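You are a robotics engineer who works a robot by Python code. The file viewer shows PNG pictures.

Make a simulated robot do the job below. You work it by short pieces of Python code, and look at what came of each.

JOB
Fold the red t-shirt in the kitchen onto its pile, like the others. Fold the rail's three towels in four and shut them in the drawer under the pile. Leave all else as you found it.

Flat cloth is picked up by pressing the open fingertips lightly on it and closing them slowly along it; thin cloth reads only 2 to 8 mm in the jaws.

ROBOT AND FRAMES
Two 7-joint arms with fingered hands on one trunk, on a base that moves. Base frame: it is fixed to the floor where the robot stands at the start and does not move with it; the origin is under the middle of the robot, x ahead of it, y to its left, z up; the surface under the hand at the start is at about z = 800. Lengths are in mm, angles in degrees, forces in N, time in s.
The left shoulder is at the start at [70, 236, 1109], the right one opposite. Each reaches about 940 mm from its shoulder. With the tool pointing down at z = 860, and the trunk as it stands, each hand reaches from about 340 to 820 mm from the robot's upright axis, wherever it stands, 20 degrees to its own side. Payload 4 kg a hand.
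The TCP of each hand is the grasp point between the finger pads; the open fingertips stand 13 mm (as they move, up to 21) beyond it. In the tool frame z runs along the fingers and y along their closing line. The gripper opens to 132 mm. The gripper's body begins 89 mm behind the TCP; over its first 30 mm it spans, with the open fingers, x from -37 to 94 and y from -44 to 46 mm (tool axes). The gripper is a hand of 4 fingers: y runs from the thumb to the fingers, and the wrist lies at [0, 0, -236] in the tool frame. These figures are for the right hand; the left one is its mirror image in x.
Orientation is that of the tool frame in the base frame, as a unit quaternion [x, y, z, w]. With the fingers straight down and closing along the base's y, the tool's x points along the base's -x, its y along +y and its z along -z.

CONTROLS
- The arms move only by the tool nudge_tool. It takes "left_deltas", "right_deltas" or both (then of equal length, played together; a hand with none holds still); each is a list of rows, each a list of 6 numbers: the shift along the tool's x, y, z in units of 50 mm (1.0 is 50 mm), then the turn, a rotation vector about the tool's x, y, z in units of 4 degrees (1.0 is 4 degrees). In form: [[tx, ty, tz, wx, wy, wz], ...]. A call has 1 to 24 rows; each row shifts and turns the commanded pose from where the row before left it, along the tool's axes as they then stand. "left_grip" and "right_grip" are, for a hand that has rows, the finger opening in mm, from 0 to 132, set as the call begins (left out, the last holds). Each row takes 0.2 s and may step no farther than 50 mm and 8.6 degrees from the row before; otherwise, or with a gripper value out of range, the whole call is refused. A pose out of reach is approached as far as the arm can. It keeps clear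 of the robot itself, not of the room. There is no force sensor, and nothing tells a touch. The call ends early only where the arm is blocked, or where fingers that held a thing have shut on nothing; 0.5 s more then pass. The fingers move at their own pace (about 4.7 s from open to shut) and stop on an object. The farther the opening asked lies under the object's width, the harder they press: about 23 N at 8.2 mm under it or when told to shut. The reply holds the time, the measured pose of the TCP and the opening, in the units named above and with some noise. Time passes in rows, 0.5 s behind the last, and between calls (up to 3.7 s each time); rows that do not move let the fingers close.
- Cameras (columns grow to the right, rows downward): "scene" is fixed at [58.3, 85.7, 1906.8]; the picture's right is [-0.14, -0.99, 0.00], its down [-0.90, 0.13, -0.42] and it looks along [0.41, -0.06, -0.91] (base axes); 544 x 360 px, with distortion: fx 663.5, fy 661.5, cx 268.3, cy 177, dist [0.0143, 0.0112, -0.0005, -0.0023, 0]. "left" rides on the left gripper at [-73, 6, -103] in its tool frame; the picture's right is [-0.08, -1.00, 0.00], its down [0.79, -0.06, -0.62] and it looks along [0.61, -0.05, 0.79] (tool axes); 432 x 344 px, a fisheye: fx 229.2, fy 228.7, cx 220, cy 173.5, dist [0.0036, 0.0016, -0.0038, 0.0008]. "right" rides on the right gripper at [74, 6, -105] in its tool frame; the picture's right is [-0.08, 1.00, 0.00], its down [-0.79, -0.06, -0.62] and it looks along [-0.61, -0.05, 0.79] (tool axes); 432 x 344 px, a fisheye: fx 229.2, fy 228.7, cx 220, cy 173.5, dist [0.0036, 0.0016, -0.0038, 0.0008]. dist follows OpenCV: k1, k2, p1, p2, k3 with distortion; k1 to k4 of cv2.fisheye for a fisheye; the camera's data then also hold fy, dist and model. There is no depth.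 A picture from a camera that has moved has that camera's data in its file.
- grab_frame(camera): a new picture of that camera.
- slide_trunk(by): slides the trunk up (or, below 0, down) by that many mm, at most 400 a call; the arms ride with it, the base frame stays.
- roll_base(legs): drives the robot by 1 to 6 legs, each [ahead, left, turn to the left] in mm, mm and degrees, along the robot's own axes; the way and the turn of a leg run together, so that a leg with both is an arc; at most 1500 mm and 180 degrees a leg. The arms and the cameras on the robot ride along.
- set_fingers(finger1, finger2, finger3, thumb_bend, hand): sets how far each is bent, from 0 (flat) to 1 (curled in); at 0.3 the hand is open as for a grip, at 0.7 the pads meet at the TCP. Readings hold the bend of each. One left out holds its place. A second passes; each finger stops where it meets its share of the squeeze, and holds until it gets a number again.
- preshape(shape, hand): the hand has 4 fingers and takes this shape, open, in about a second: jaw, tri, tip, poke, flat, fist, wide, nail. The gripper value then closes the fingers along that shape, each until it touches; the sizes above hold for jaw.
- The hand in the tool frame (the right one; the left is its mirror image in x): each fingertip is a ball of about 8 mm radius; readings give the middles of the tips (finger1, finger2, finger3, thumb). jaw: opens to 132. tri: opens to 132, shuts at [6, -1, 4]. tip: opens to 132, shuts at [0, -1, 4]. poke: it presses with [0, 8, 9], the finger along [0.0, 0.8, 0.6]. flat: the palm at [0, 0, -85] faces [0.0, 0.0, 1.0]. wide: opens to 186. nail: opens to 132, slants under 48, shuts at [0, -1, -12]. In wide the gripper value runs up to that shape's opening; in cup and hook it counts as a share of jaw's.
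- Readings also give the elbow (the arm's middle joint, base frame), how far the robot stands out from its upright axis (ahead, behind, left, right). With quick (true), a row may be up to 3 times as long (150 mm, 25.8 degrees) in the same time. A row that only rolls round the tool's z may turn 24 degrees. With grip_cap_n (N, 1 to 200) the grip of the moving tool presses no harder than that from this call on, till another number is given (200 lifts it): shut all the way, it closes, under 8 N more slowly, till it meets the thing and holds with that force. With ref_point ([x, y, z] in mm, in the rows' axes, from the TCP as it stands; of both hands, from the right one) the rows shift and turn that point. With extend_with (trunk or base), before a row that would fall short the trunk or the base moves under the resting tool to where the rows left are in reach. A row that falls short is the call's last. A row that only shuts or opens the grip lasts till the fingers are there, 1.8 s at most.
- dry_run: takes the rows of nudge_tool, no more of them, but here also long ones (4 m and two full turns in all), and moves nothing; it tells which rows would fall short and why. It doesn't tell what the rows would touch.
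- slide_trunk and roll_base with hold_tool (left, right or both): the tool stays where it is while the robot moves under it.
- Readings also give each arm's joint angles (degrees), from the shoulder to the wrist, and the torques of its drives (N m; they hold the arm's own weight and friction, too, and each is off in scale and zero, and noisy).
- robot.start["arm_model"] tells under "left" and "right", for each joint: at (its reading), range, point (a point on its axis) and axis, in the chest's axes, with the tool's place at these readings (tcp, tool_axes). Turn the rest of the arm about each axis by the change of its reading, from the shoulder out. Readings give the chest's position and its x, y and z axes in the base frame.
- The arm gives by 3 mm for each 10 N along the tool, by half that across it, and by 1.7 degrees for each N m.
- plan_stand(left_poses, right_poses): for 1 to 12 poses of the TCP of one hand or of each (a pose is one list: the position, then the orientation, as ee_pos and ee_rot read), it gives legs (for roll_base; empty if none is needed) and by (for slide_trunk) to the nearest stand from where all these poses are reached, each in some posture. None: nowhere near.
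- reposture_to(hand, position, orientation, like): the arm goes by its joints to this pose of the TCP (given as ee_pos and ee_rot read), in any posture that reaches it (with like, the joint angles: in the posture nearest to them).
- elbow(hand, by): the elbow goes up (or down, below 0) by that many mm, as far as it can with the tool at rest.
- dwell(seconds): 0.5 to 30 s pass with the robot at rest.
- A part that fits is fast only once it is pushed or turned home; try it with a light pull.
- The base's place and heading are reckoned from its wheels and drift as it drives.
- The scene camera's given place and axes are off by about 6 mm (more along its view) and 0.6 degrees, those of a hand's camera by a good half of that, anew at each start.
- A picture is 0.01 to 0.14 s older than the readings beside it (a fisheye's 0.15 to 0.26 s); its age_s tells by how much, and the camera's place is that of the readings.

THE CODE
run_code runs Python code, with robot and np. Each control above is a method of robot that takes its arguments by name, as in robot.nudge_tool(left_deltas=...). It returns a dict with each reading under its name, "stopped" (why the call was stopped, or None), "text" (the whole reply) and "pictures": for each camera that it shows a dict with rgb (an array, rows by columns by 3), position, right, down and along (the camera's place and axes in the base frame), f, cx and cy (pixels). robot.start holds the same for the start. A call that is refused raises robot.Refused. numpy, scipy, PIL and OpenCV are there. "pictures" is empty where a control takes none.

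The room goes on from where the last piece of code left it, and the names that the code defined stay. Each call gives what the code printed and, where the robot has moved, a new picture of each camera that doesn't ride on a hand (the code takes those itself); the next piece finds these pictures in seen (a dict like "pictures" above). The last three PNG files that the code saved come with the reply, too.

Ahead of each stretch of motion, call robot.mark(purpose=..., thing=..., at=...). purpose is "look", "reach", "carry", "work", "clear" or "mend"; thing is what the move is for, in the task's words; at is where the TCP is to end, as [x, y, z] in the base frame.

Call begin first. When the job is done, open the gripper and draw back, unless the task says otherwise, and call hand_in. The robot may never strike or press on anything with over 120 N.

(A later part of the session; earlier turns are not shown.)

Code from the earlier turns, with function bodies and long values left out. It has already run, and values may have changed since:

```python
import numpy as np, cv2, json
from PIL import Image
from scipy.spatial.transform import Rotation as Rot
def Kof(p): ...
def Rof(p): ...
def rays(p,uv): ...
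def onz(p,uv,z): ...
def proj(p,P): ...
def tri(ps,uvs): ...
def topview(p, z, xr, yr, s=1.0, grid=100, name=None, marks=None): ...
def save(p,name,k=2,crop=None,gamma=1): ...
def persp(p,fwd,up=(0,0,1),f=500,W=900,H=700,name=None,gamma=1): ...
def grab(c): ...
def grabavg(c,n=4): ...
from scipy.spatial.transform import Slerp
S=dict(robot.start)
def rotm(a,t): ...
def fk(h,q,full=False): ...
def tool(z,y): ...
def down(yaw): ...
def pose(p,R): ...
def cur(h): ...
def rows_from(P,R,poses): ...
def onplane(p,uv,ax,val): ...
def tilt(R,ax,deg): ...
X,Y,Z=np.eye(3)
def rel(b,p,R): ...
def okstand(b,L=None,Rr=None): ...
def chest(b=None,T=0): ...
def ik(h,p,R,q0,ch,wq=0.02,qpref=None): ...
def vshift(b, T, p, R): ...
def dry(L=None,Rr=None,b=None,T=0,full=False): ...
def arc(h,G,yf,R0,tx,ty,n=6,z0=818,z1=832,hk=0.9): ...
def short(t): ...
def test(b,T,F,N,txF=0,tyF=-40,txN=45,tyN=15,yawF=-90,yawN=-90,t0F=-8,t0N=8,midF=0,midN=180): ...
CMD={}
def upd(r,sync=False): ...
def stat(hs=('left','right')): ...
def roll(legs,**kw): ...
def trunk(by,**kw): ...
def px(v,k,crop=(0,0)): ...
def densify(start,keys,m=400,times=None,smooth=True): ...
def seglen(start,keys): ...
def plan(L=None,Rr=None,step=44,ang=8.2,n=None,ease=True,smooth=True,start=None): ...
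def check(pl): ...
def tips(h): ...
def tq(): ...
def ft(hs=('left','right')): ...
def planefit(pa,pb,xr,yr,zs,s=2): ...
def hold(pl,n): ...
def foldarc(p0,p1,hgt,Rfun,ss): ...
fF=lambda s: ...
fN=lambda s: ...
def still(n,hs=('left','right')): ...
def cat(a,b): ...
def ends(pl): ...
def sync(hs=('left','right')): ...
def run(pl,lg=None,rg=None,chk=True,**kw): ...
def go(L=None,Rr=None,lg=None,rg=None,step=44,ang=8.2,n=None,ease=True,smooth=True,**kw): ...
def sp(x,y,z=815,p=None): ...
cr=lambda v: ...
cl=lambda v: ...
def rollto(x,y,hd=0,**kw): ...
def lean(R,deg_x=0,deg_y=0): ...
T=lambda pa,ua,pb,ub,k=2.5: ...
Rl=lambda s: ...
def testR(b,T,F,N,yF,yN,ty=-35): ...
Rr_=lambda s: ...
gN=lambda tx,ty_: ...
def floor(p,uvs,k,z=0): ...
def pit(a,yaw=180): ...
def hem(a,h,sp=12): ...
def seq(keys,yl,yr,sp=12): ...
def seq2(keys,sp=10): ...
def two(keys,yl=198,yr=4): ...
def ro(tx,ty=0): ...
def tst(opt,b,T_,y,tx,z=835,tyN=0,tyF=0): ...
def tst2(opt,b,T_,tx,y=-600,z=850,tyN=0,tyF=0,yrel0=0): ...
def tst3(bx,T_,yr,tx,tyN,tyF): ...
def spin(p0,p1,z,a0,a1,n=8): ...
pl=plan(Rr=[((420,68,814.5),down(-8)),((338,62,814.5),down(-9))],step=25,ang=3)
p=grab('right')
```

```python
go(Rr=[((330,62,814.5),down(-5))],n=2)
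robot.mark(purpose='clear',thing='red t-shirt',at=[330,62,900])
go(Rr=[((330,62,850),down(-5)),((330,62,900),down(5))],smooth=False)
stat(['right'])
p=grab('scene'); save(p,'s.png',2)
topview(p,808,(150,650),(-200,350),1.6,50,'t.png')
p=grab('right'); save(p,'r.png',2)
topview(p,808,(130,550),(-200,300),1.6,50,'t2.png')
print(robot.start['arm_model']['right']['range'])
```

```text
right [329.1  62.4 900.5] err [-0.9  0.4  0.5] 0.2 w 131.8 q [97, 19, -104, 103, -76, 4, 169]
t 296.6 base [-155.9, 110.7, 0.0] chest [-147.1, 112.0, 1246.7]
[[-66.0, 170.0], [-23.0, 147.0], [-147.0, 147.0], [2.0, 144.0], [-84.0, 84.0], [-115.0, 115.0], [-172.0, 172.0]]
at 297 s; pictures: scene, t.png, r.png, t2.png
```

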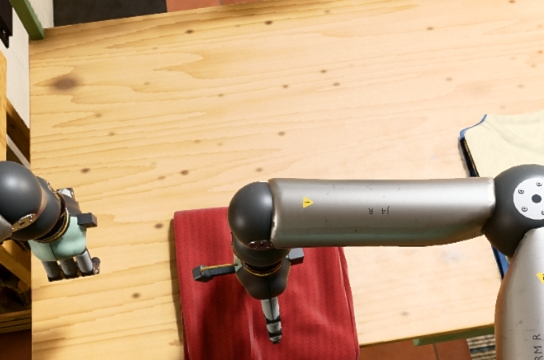

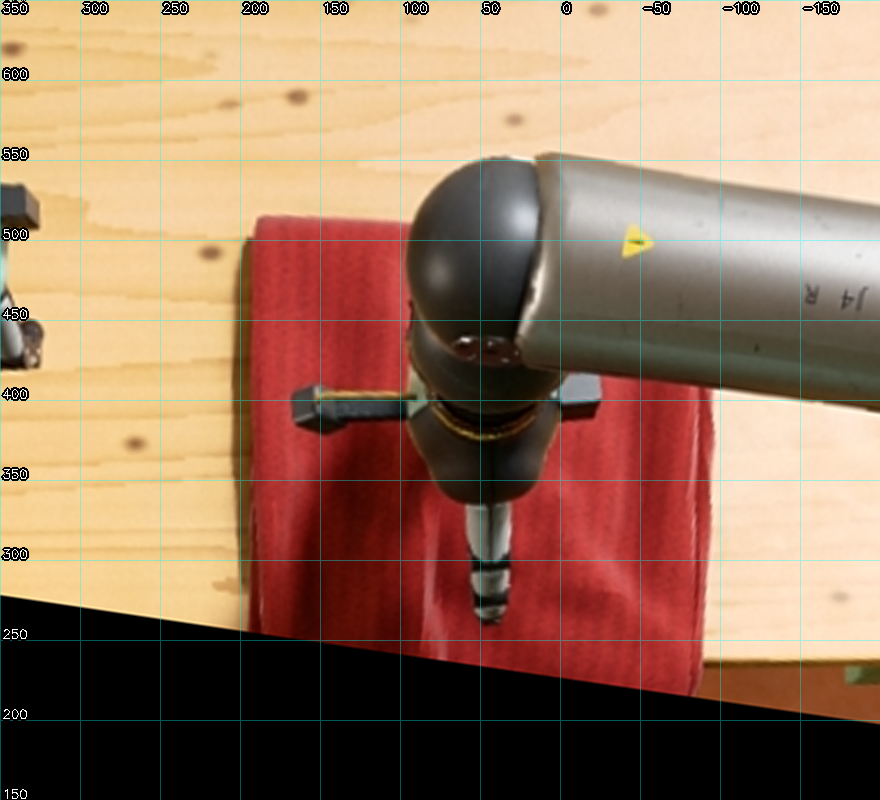

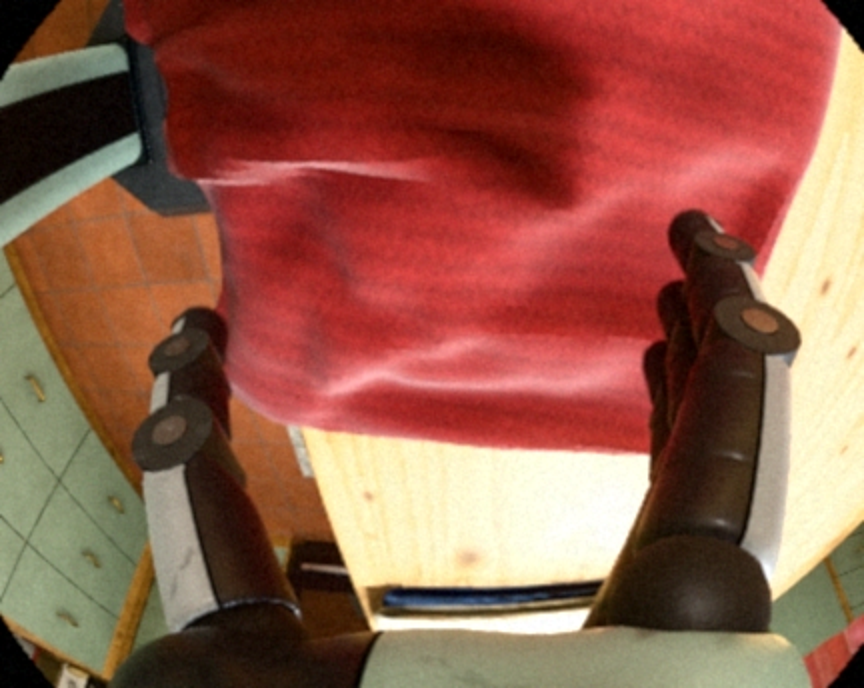

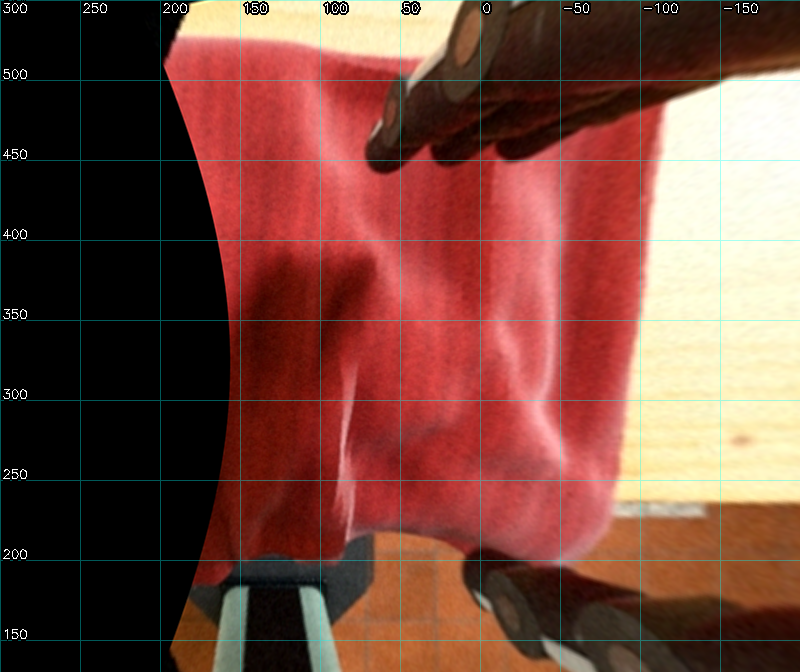

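```python
print(robot.start['arm_model']['right']['slides'])
print([k for k in S.keys()])
print(S['text'][:1500])
def simq(h,poses,b,T_,q0):
    ch=chest(b,T_); q=np.array(q0,float); out=[]
    for p,R in poses:
        q,e=ik(h,p,R,q,ch); P,A,pts=fk(h,q,True); el=ch[0]+ch[1]@pts[3]
        out.append((q.round().astype(int).tolist(),round(e,1),el.round().astype(int).tolist()))
    return out
```

```text
[False, False, False, False, False, False, False]
['stopped', 'text', 't', 'left_ee_pos', 'left_ee_rot', 'left_width', 'left_shape', 'left_bend', 'left_fingertips', 'left_joint angles', 'left_joint torques', 'left_elbow', 'right_ee_pos', 'right_ee_rot', 'right_width', 'right_shape', 'right_bend', 'right_fingertips', 'right_joint angles', 'right_joint torques', 'right_elbow', 'trunk travel left (down, up)', 'robot x, y, heading', 'stands out', 'chest position', 'chest axes', 'pictures', 'arm_model', "left joints allow a turn about the tool's z of", "right joints allow a turn about the tool's z of", 'right hand out of reach, approached as far as the arm can', 'left hand out of reach, approached as far as the arm can', 'moved under the tool (ahead, left, up)', 'cut short']
t: 296.6
left_ee_pos: [430.2, 330.3, 950.3]
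left_ee_rot: [-0.704, 0.704, -0.062, 0.061]
left_width: 59.8
left_shape: jaw
left_bend: [0.52, 0.52, 0.52, 0.51]
left_fingertips: [[-22.5, 38.0, 5.0], [-0.3, 38.0, 4.3], [22.7, 37.4, 5.3], [-0.9, -40.3, 2.8]]
left_joint angles: [111.7, 37.4, -119.0, 101.6, -66.7, 4.5, -27.3]
left_joint torques: [17.97, -3.08, 8.44, -2.53, -0.25, -0.28, 0.48]
left_elbow: [194.9, 537.0, 1340.9]
right_ee_pos: [329.1, 62.4, 900.5]
right_ee_rot: [0.675, 0.738, 0.0, -0.001]
right_width: 131.8
right_shape: jaw
right_bend: [0.3, 0.3, 0.3, 0.29]
right_fingertips: [[23.1, 74.2, 5.3], [-0.5, 74.0, 5.5], [-23.1, 74.2, 5.7], [0.7, -75.4, 3.7]]
right_joint angles: [96.8, 18.6, -104.4, 102.8, -76.5, 3.6, 168.8]
right_joint torques: [18.02, 1.56, 10.45, -0.9, -0.03, 0.21, -0.47]
right_elbow: [256.0, -206.0, 1280.0]
right joints allow a turn about the tool's z of: [0.0, -360.0]
trunk travel left (down, up): [-726.0, 214.0]
robot x, y, heading: [-155.9, 110.7, 0.0]
stands out: [650.0, 290.0, 510.0, 380.0]
chest position: [-147.1, 112.0, 1246.7]
chest axes: [[1.0, 0.0016, -0.0041], [-0.0016, 1.0, -0.0007], [0.0041, 0.0007, 1.0]]
at 297 s; pictures: none, as the robot has not moved
```

```python
def simpath(h,keys,b,T_,q0,start,n=6):
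    ch=chest(b,T_); q=np.array(q0,float); P0,R0=start
    for p,R in keys:
        sl=Slerp([0,1],Rot.from_matrix([R0,R])); mx=0
        for s in np.linspace(0,1,n+1)[1:]:
            q,e=ik(h,np.array(P0)+(np.array(p)-np.array(P0))*s,sl(s).as_matrix(),q,ch); mx=max(mx,e)
        P,A,pts=fk(h,q,True); el=ch[0]+ch[1]@pts[3]
        print(' ',h[0],np.round(p).astype(int).tolist(),q.round().astype(int).tolist(),'e',round(mx,1),'el',el.round().astype(int).tolist())
        P0,R0=p,R
    return q
for T_ in (137,0,-120):
    b=(-450,55,0)
    L=[((150,160,850),hem(50,'left',8)),((220,160,796),hem(84,'left',10))]
    Rr=[((60,-20,900+T_-137),down(90)),((110,-40,870),hem(20,'right',3)),((150,-52,850),hem(50,'right',8)),((220,-52,800),hem(84,'right',10))]
    print(T_,short(dry(L=L,b=b,T=T_)),short(dry(Rr=Rr,b=b,T=T_)))
    d=np.array([-450+155.9,55-110.7,T_-137])
    simpath('left',L,b,T_,S['left_joint angles'],(CMD['left'][0]+d,CMD['left'][1]))
    simpath('right',Rr,b,T_,S['right_joint angles'],(CMD['right'][0]+d,CMD['right'][1]))
```

```text
137 ['every row is in reach'] ['every row is in reach']
  l [150, 160, 850] [95, 28, -133, 113, -24, -56, -35] e 0.0 el [-63, 435, 1252]
  l [220, 160, 796] [64, 17, -147, 73, 69, -55, -97] e 0.0 el [-86, 374, 1078]
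  r [60, -20, 900] [104, 18, -116, 99, -67, 10, 80] e 0.0 el [-49, -262, 1317]
  r [110, -40, 870] [112, 15, -135, 107, -45, -10, -6] e 0.0 el [-55, -249, 1352]
  r [150, -52, 850] [105, 16, -147, 113, -22, -53, -18] e 0.0 el [-46, -260, 1306]
  r [220, -52, 800] [65, 17, -147, 74, 69, -55, -97] e 0.0 el [-85, -267, 1081]
0 ['every row is in reach'] ['every row is in reach']
  l [150, 160, 850] [108, 33, -119, 123, -54, -46, -16] e 0.0 el [-84, 454, 1192]
  l [220, 160, 796] [83, 24, -147, 99, 72, -60, -108] e 0.1 el [-62, 417, 1044]
  r [60, -20, 763] [104, 18, -116, 99, -67, 10, 80] e 0.0 el [-49, -262, 1180]
  r [110, -40, 870] [125, 21, -125, 112, -57, 3, -5] e 0.0 el [-97, -281, 1286]
  r [150, -52, 850] [119, 25, -133, 124, -44, -43, -10] e 0.0 el [-87, -307, 1249]
  r [220, -52, 800] [83, 25, -147, 100, 72, -60, -108] e 0.1 el [-62, -310, 1047]
-120 ['every row is in reach'] ['every row is in reach']
  l [150, 160, 850] [123, 34, -112, 126, -65, -29, -9] e 0.0 el [-119, 462, 1144]
  l [220, 160, 796] [103, 30, -147, 116, 56, -66, -98] e 0.1 el [-73, 449, 1033]
  r [60, -20, 643] [104, 18, -116, 99, -67, 10, 80] e 0.0 el [-49, -262, 1060]
  r [110, -40, 870] [135, 23, -118, 108, -65, 17, -9] e 0.0 el [-138, -291, 1215]
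  r [150, -52, 850] [132, 30, -124, 126, -55, -27, -7] e 0.0 el [-136, -332, 1187]
  r [220, -52, 800] [104, 30, -147, 116, 55, -66, -97] e 0.1 el [-75, -342, 1037]
at 297 s; pictures: scene
```

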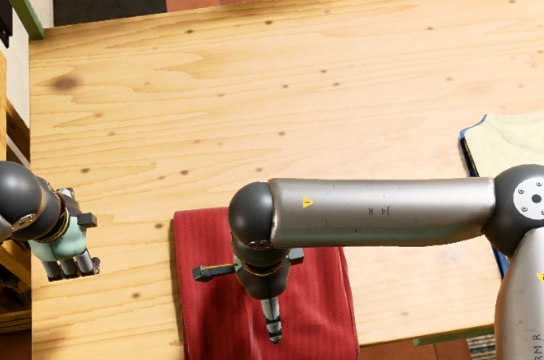

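```python
def dryseq(segs,hs=('left','right'),full=False):
    # segs: list of (b,T,{h:[(p,R)]}); hands ride along between segments
    out=[]
    kw={}
    for h in hs:
        PP=[vshift(b,T_,*x) for b,T_,d in segs for x in d[h]]
        kw[h+'_deltas']=rows_from(*cur(h),PP)
    r=robot.dry_run(**kw)
    t=[l for l in r['text'].split('\n') if 'fingertips' not in l]
    return t if full else short([l[:200] for l in t])
def LR(keys,yl,yr,sp=10):
    L,Rr=seq2([(x,z,a,yl,yr) for x,z,a in keys],sp); return {'left':L,'right':Rr}
for T1,T2,bx in [(137,137,-50),(137,250,-50),(50,200,-50),(137,200,-100),(137,137,-100),(0,200,-60)]:
    b=(-450,55,0)
    d0={'left':[((150,220,930+T1-137),pit(25)),((150,180,880),hem(40,'left',6))],'right':[((60,-20,900+T1-137),down(90)),((110,-40,880),hem(25,'right',3))]}
    d1=LR([(150,822,60),(220,796,84),(260,880,65),(310,1000,35),(300,1150-(T2-T1),20)],160,-52)
    b2=(bx,-482,0)
    d2=LR([(275,1150,5),(290,1090,0),(400,1000,-5),(500,900,-12),(565,845,-20)],-376,-588)
    print(T1,T2,bx,dryseq([(b,T1,d0),(b,T1,d1),(b2,T2,d2)]))
```

```text
137 137 -50 ['l:12 joint 3 at its end (1 is at the  6.0/1.0', 'r:12 joint 3 at its end (1 is at the  5.0/1.0']
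137 250 -50 ['l:8,12 joint 4 at its end (1 is at the  12.0/0.0', 'r:8,12 joint 4, 5 at its end (1 is at t 13.0/0.0']
50 200 -50 ['l:12 joint 3 at its end (1 is at the  15.0/1.0', 'r:12 joint 3 at its end (1 is at the  14.0/1.0']
137 200 -100 ['l:12 joint 3 at its end (1 is at the  51.0/5.0', 'r:12 joint 3 at its end (1 is at the  49.0/5.0']
137 137 -100 ['l:12 joint 3 at its end (1 is at the  44.0/4.0', 'r:12 joint 3 at its end (1 is at the  43.0/4.0']
0 200 -60 ['l:12 joint 3 at its end (1 is at the  23.0/2.0', 'r:12 joint 3 at its end (1 is at the  21.0/2.0']
at 297 s; pictures: scene
```

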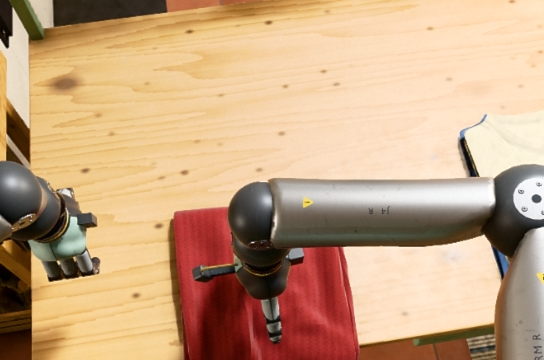

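```python
robot.mark(purpose='reach',thing='red t-shirt',at=[140,55,825])
rollto(-450,55,0)
stat()
L=[((135,250,935),hem(20,'left',3)),((130,205,880),hem(40,'left',6)),((140,165,826),hem(62,'left',9))]
Rr=[((60,-15,900),tilt(down(95),Y,-10)),((100,-40,875),hem(35,'right',5)),((140,-50,829),hem(62,'right',9))]
pl=plan(L,Rr); print(check(pl))
```

```text
left [139.2 275.3 951.1] err [0. 0. 0.] 0.0 w 59.8 q [111, 37, -119, 101, -66, 5, -28]
right [ 37.6   7.6 900.6] err [0. 0. 0.] 0.0 w 131.8 q [97, 18, -104, 102, -76, 4, 168]
t 298.5 base [-443.0, 58.6, -0.1] chest [-442.3, 58.5, 1246.9]
(27, ['every row is in reach'])
at 298 s; pictures: scene
```

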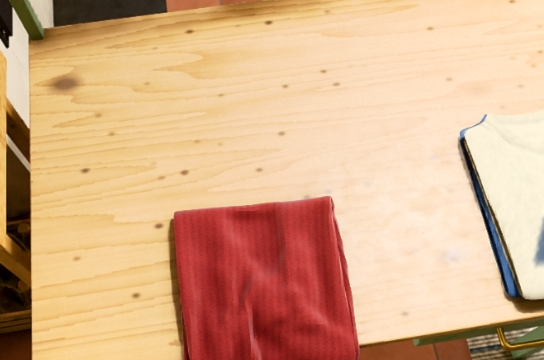

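```python
run(pl,lg=66,rg=66)
stat()
pL=grabavg('left');pR=grabavg('right')
save(pL,'l.png',2.5);save(pR,'r.png',2.5)
```

```text
left [141.2 165.1 825.4] err [ 1.2  0.1 -0.6] 0.3 w 65.0 q [83, 28, -146, 111, 40, -67, -86]
right [141.2 -50.  827.9] err [ 1.2  0.  -1.1] 0.2 w 66.0 q [84, 28, -146, 111, 41, -66, -86]
t 305.2 base [-443.1, 58.6, -0.1] chest [-437.7, 59.1, 1247.8]
at 305 s; pictures: scene, l.png, r.png
```

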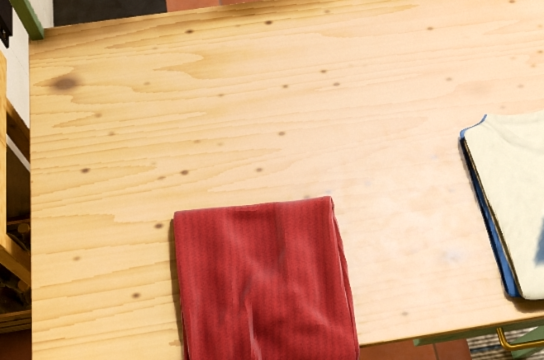

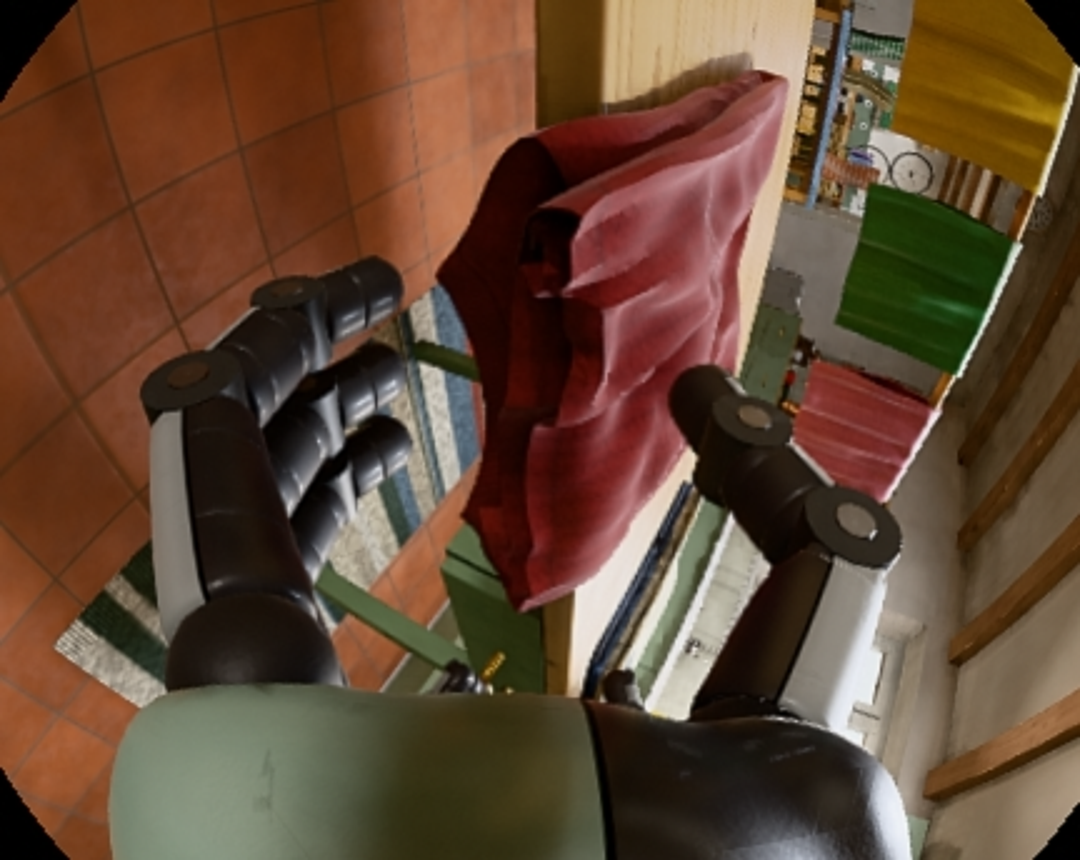

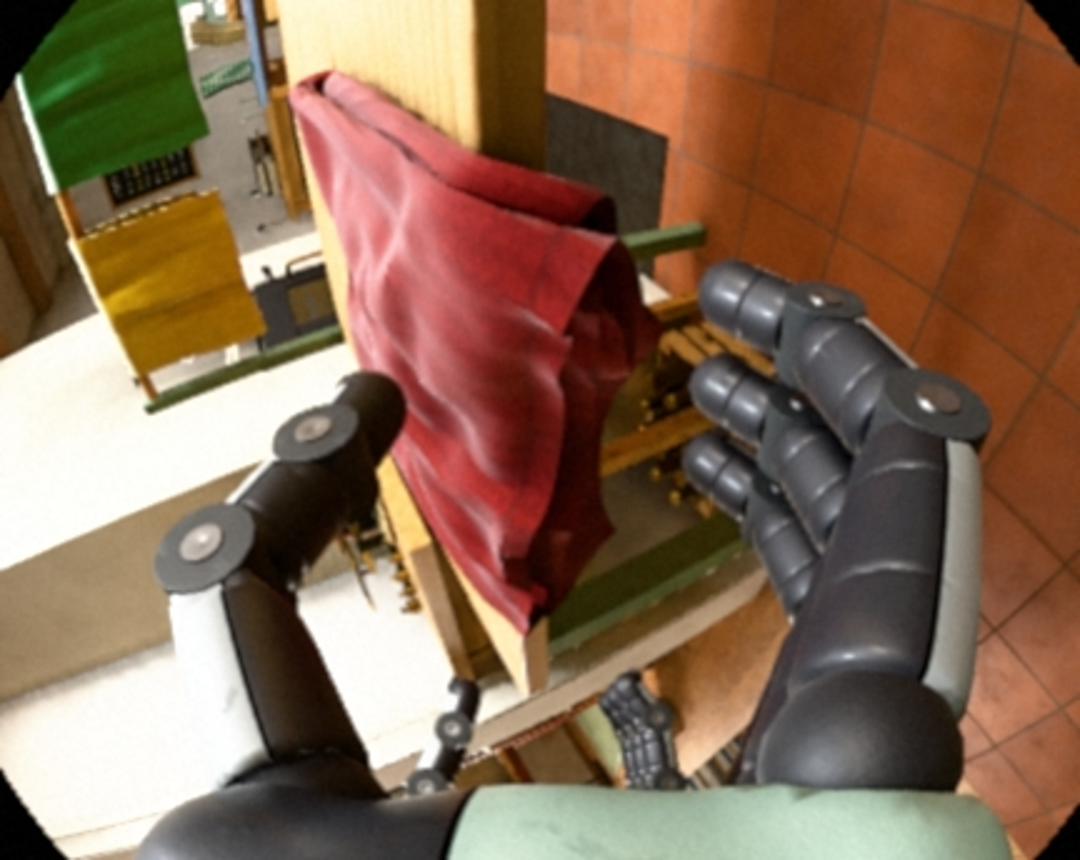

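```python
print('Lpeak',T(pL,(438,275),pR,(612,530)))
print('Rpeak',T(pL,(465,515),pR,(662,325)))
print('Rhem',T(pL,(520,610),pR,(617,237)))
print('Lhem',T(pL,(578,213),pR,(528,632)))
print('Lsh',T(pL,(525,140),pR,(548,615)))
print('Rsh',T(pL,(520,610),pR,(612,200)))
print('hem mid',T(pL,(532,425),pR,(505,560)),T(pL,(532,425),pR,(565,340)))
print('far L',T(pL,(785,80),pR,(385,470)),'far R',onz(pR,[px((295,92),2.5)],822))
print(pL['position'],pR['position'])
print('table edge L',onplane(pL,[px((603,50),2.5),px((537,50),2.5)],0,238),' R',onplane(pR,[px((477,60),2.5),px((547,60),2.5)],0,238))
topview(pL,805,(130,400),(-120,260),2.5,25,'l.png');topview(pR,805,(130,400),(-150,230),2.5,25,'r.png')
```

```text
Lpeak (array([208.3, 143.5, 745.6]), [3.7, 3.7])
Rpeak (array([202.9,  -5.8, 740.6]), [1.7, 1.7])
Rhem (array([188.2, -60.8, 779.5]), [0.4, 0.4])
Lhem (array([192.4, 187.9, 811.3]), [3.9, 3.9])
Lsh (array([202.6, 203.2, 790.6]), [5.1, 5.1])
Rsh (array([193. , -70.9, 777.5]), [0.7, 0.7])
hem mid (array([192.2, 104.7, 808.3]), [15.2, 15.2]) (array([252.5,  28.8, 756.8]), [2.2, 2.2])
far L (array([378.8, 206.4, 842.8]), [8.7, 8.7]) far R [[740.57476626 -34.29379382 822.        ]]
[ 60.8 251.3 870. ] [  58.4 -138.5  871.9]
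table edge L [[238. 226. 793.]
 [238. 224. 769.]]  R [[ 238. -110.  801.]
 [ 238. -108.  776.]]
at 305 s; pictures: l.png, r.png
```

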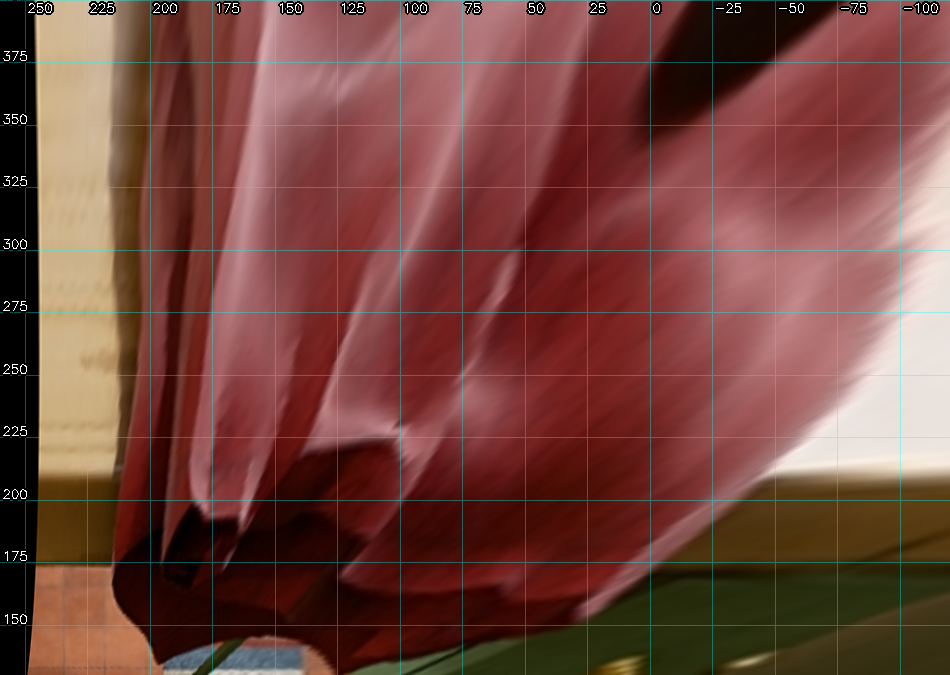

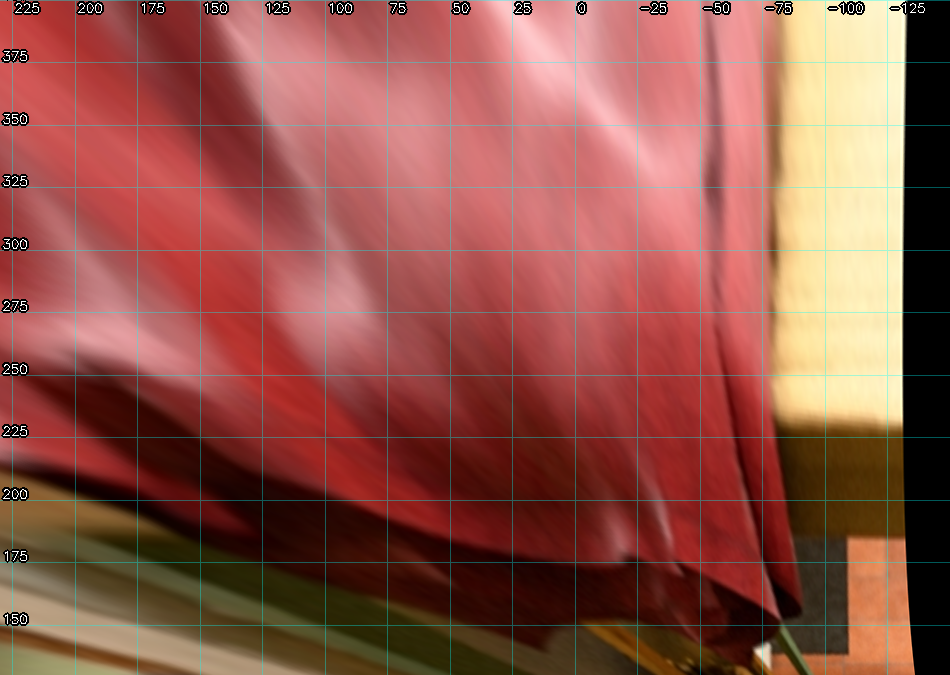

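```python
robot.mark(purpose='reach',thing='red t-shirt',at=[222,65,798])
L,Rr=seq2([(150,803,74,168,-42),(180,793,83,170,-40),(223,794,85,170,-40)])
pl=plan(L,Rr,n=9); print(check(pl))
run(pl,lg=122,rg=122)
stat()
pL=grabavg('left',2);pR=grabavg('right',2)
save(pL,'l.png',2.5);save(pR,'r.png',2.5)
```

```text
(9, ['every row is in reach'])
left [224.5 170.2 793.4] err [ 1.5  0.2 -0.6] 0.4 w 122.2 q [54, 24, -128, 74, 68, -41, -110]
right [224.9 -39.  795.4] err [ 1.9  1.  -1.6] 0.1 w 123.0 q [54, 22, -128, 73, 68, -42, -111]
t 308.1 base [-443.1, 58.6, -0.1] chest [-437.8, 58.6, 1247.4]
at 308 s; pictures: scene, l.png, r.png
```

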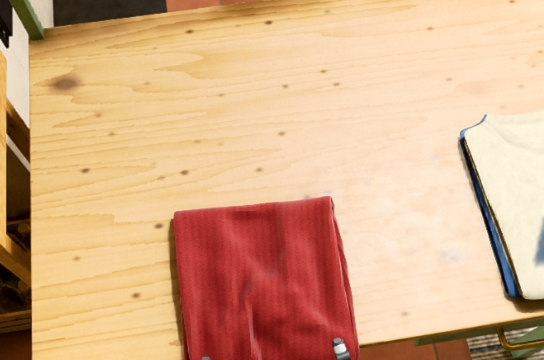

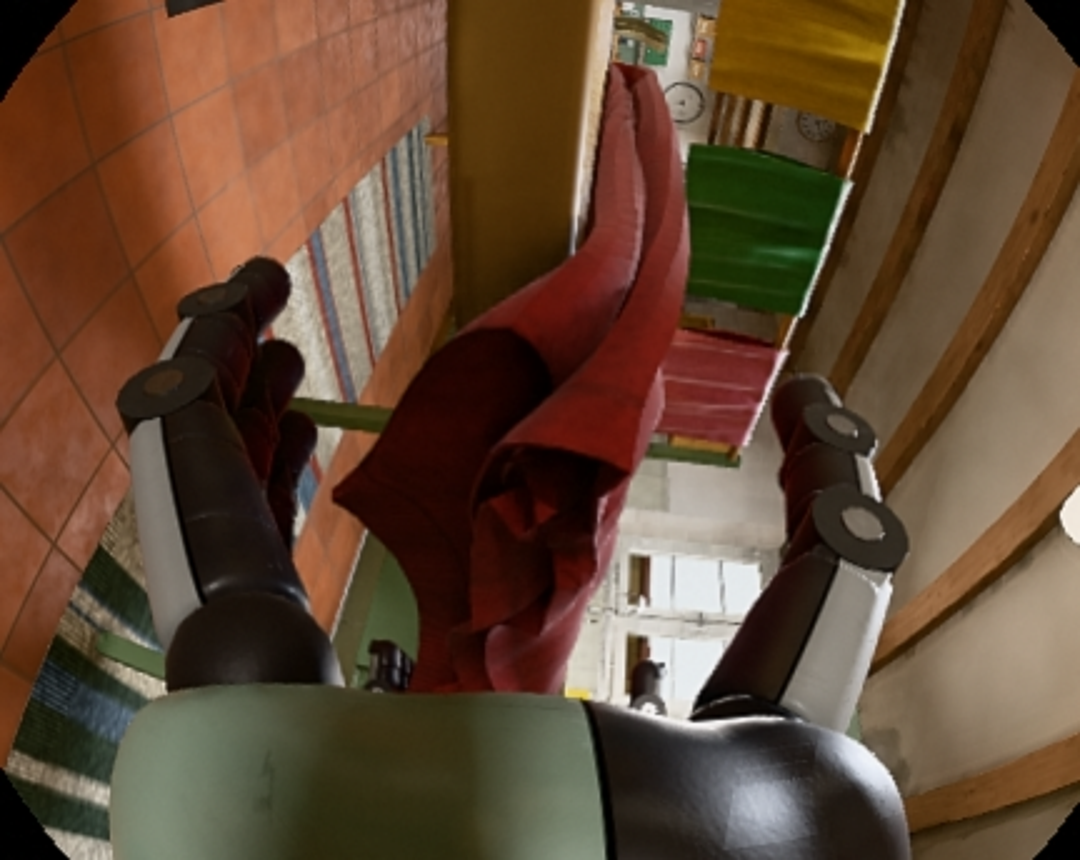

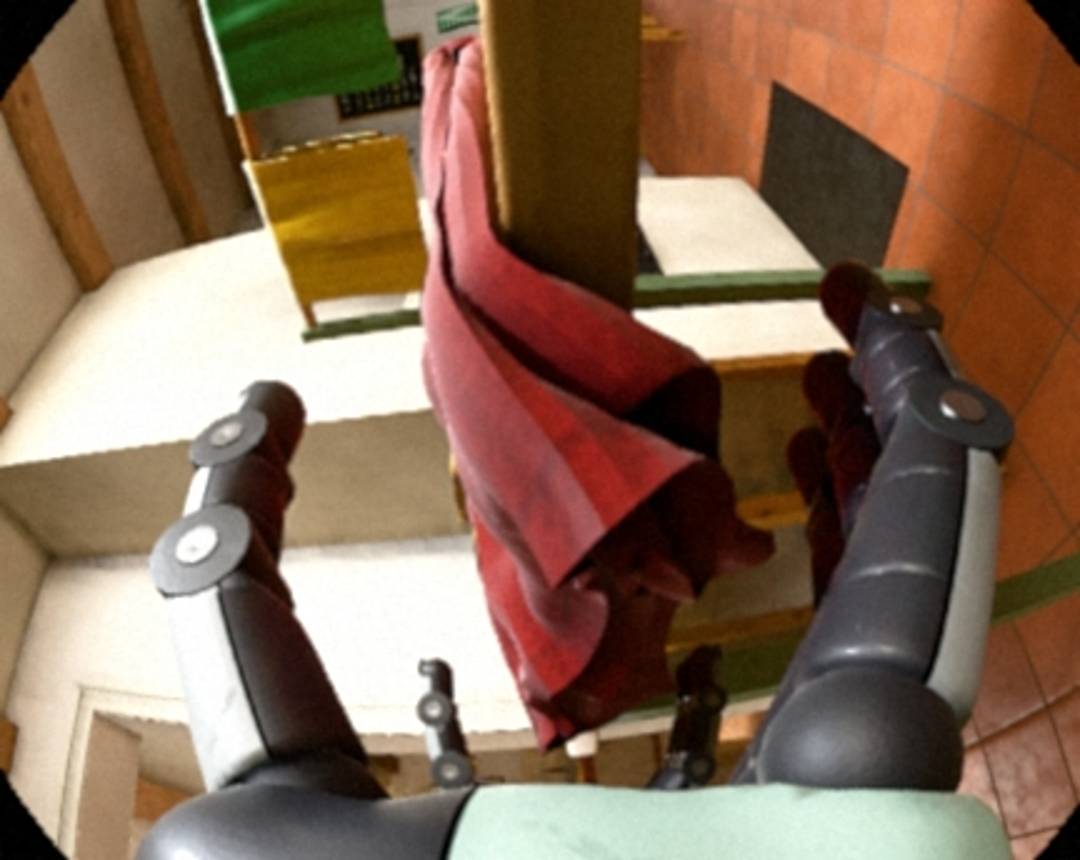

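```python
for x in (228,233,238,243):
    print(x,onplane(pL,[px((582,120),2.5),px((448,120),2.5)],0,x)[:,2],onplane(pR,[px((497,120),2.5),px((640,120),2.5)],0,x)[:,2])
```

```text
228 [795. 773.] [800. 776.]
233 [795. 772.] [800. 775.]
238 [795. 770.] [800. 774.]
243 [795. 769.] [800. 773.]
at 308 s; pictures: none, as the robot has not moved
```

```python
L,Rr=seq2([(222,795,85,170,-40)]);L2,R2=seq2([(216,799,85,170,-40)])
a=plan(L,Rr,n=7); b=plan(L2,R2,n=4,start=ends(a))
run(hold(cat(a,b),12),lg=0,rg=0)
stat()
pL=grabavg('left',2);pR=grabavg('right',2)
save(pL,'l.png',2.5);save(pR,'r.png',2.5)
```

```text
left [216.5 170.3 798.7] err [ 0.5  0.3 -0.3] 0.4 w 17.9 q [50, 27, -120, 77, 67, -36, -116]
right [217.5 -39.1 801.2] err [ 1.5  0.9 -0.8] 0.2 w 8.6 q [51, 25, -121, 76, 68, -38, -117]
t 317.7 base [-443.0, 58.6, -0.1] chest [-438.3, 58.3, 1247.0]
at 318 s; pictures: scene, l.png, r.png
```

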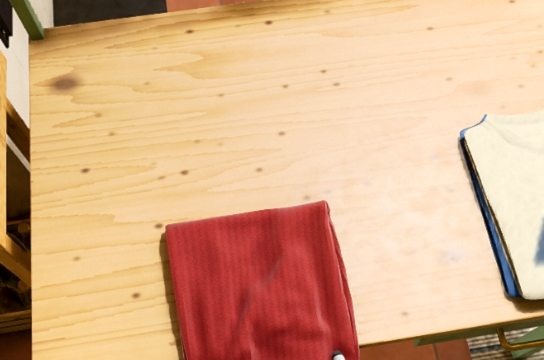

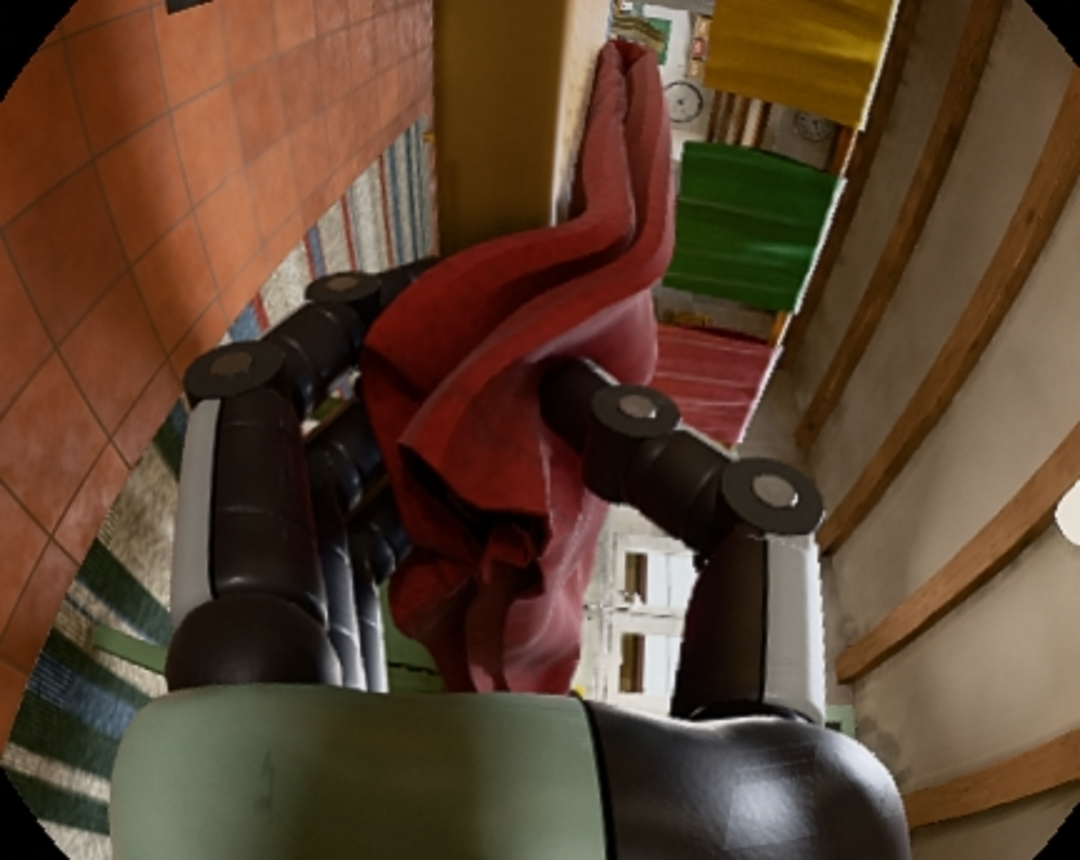

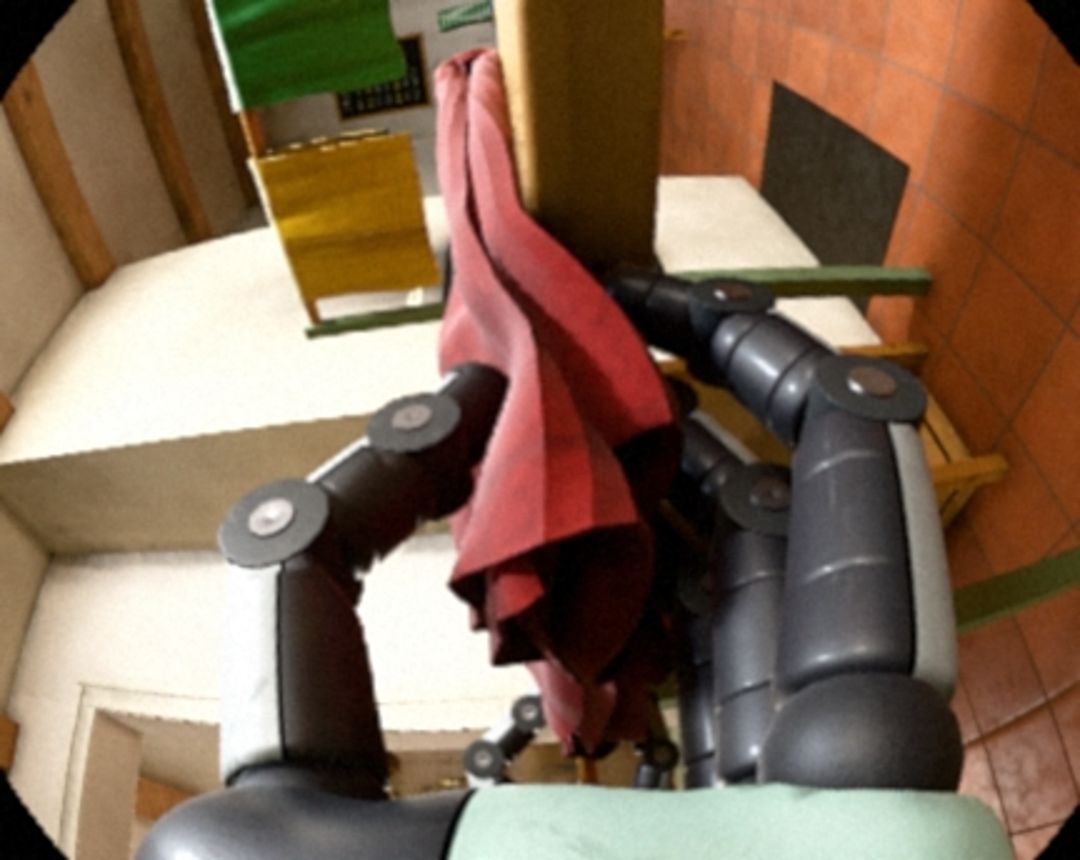

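```python
ft(); print(tips('left'),tips('right'))
p=grab('scene'); topview(p,815,(200,600),(-150,260),2,50,'t.png')
d1=LR([(222,830,80),(260,900,65),(310,1010,38),(300,1150,20)],170,-40)
d2=LR([(275,1150,5),(290,1090,0),(400,1000,-5),(500,900,-10),(555,850,-15)],-376,-588)
print(dryseq([((-443,58.6,0),138,d1),((-50,-482,0),138,d2)]))
```

```text
left tips z [771.8, 782.1, 788.7, 807.8] bend [0.58, 0.66, 0.7, 0.68] rel z [6.0, 3.6, 2.4, -0.1]
right tips z [782.6, 794.1, 802.8, 816.6] bend [0.64, 0.7, 0.74, 0.66] rel z [2.4, 6.3, 4.3, 2.6]
[[224.1 192.8 771.8]
 [218.6 170.  782.1]
 [213.9 147.1 788.7]
 [217.2 169.9 807.8]] [[222.3 -62.  782.6]
 [223.1 -37.8 794.1]
 [218.  -16.2 802.8]
 [221.4 -38.7 816.6]]
['every row is in reach']
at 318 s; pictures: scene, t.png
```

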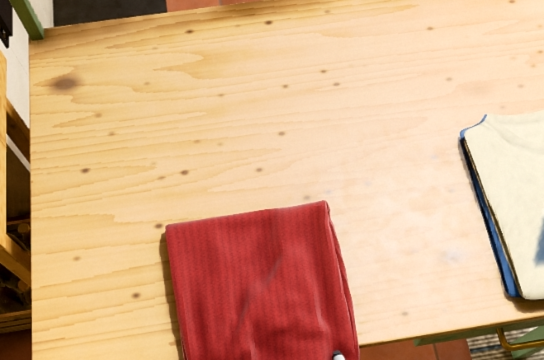

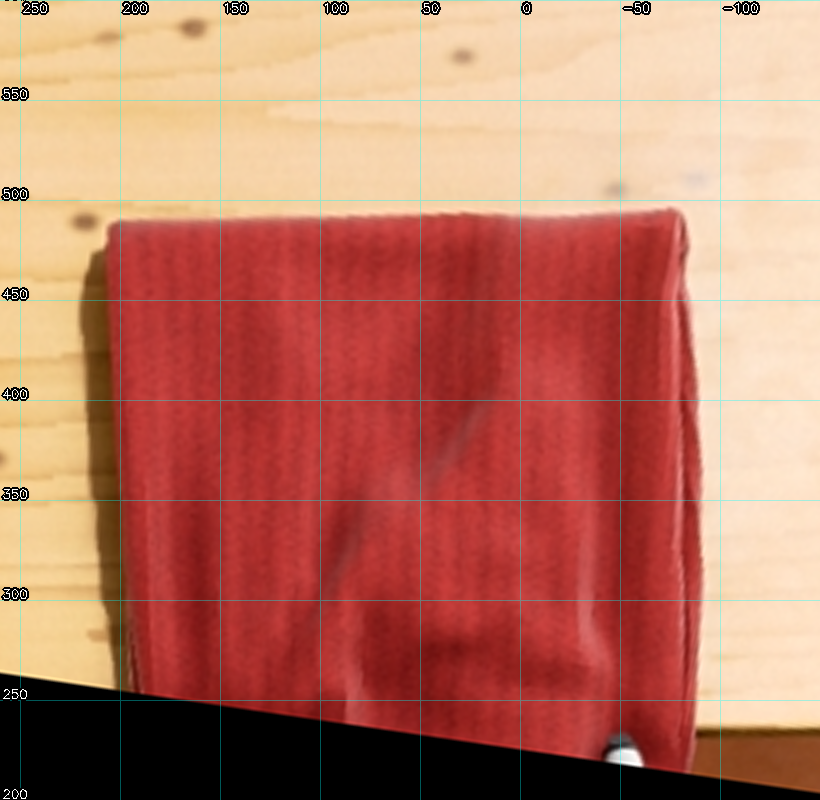

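```python
robot.mark(purpose='carry',thing='red t-shirt',at=[300,65,1150])
L,Rr=seq2([(213,830,83,170,-40),(245,920,64,171,-41),(295,1030,38,172,-42),(305,1150,20,172,-42)])
go(L,Rr,step=35)
stat(); print(S['left_elbow'],S['right_elbow'])
pL=grabavg('left',2);pR=grabavg('right',2)
save(pL,'l.png',2.5);save(pR,'r.png',2.5)
```

```text
left [ 305.6  172.7 1149.6] err [ 0.6  0.7 -0.4] 0.2 w 8.6 q [114, 8, -101, 46, -84, 11, -55]
right [ 305.9  -41.1 1152.4] err [ 0.9  0.9 -0.6] 0.3 w 5.7 q [114, 6, -101, 44, -84, 11, -55]
t 321.5 base [-443.1, 58.6, -0.1] chest [-435.8, 58.5, 1246.6]
[-50.0, 311.8, 1380.8] [-51.0, -183.0, 1381.0]
at 322 s; pictures: scene, l.png, r.png
```

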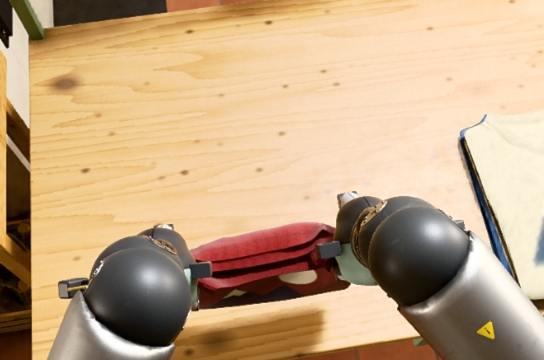

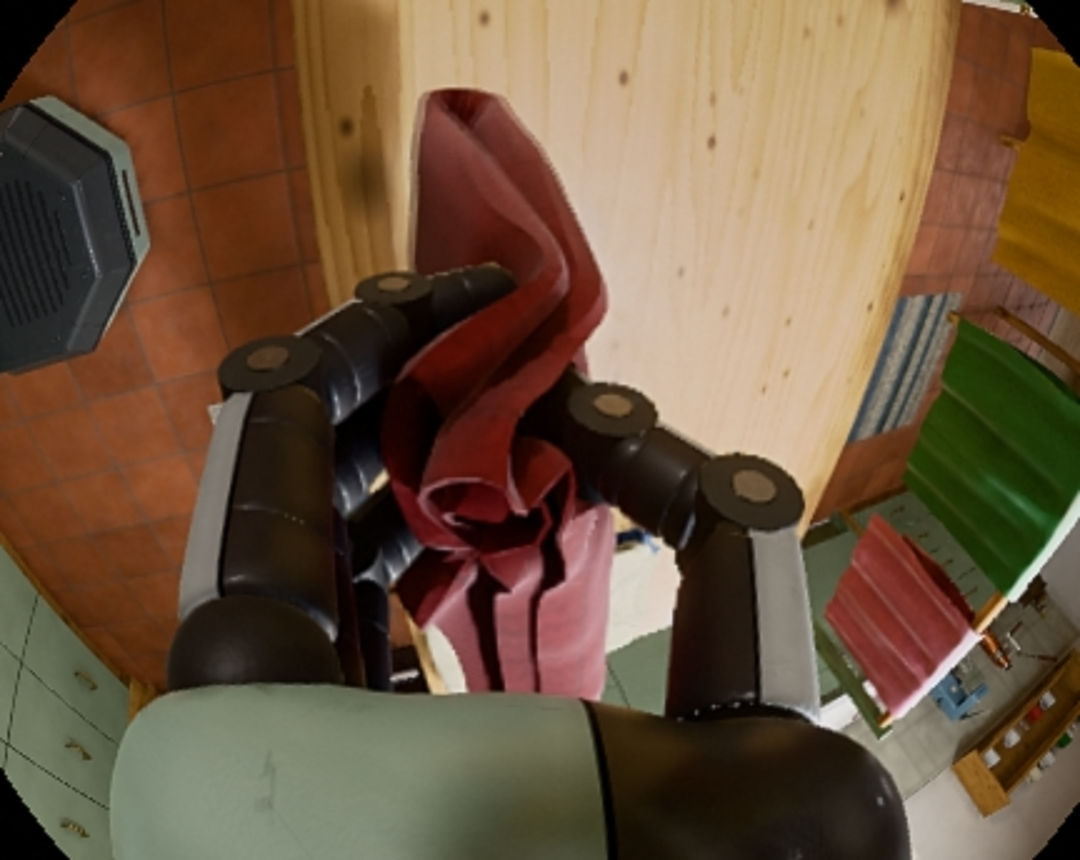

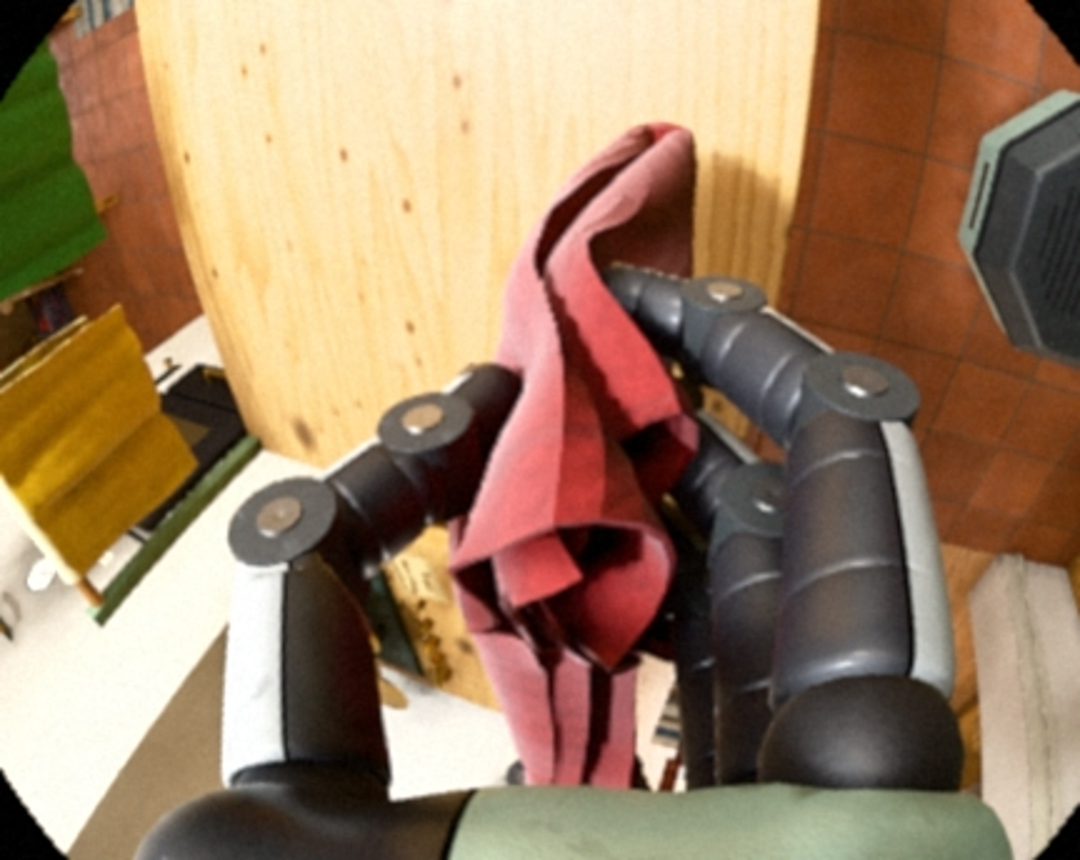

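```python
robot.mark(purpose='carry',thing='red t-shirt',at=[300,-478,1150])
rollto(-443,-484,0)
stat()
pL=grabavg('left',3);pR=grabavg('right',3)
save(pL,'l.png',2.5);save(pR,'r.png',2.5)
a=topview(pL,820,(180,700),(-720,-250),1.5,50);b=topview(pR,825,(180,700),(-720,-250),1.5,50)
Image.fromarray(np.hstack([a,b])).save('t.png')
```

```text
left [ 308.2 -380.8 1149.5] err [0. 0. 0.] 0.0 w 8.6 q [114, 8, -101, 46, -84, 11, -55]
right [ 305.9 -594.9 1152.2] err [0. 0. 0.] 0.0 w 5.7 q [114, 6, -101, 44, -84, 11, -55]
t 326.0 base [-441.7, -484.5, -0.5] chest [-434.7, -486.7, 1246.7]
at 326 s; pictures: scene, l.png, r.png, t.png
```

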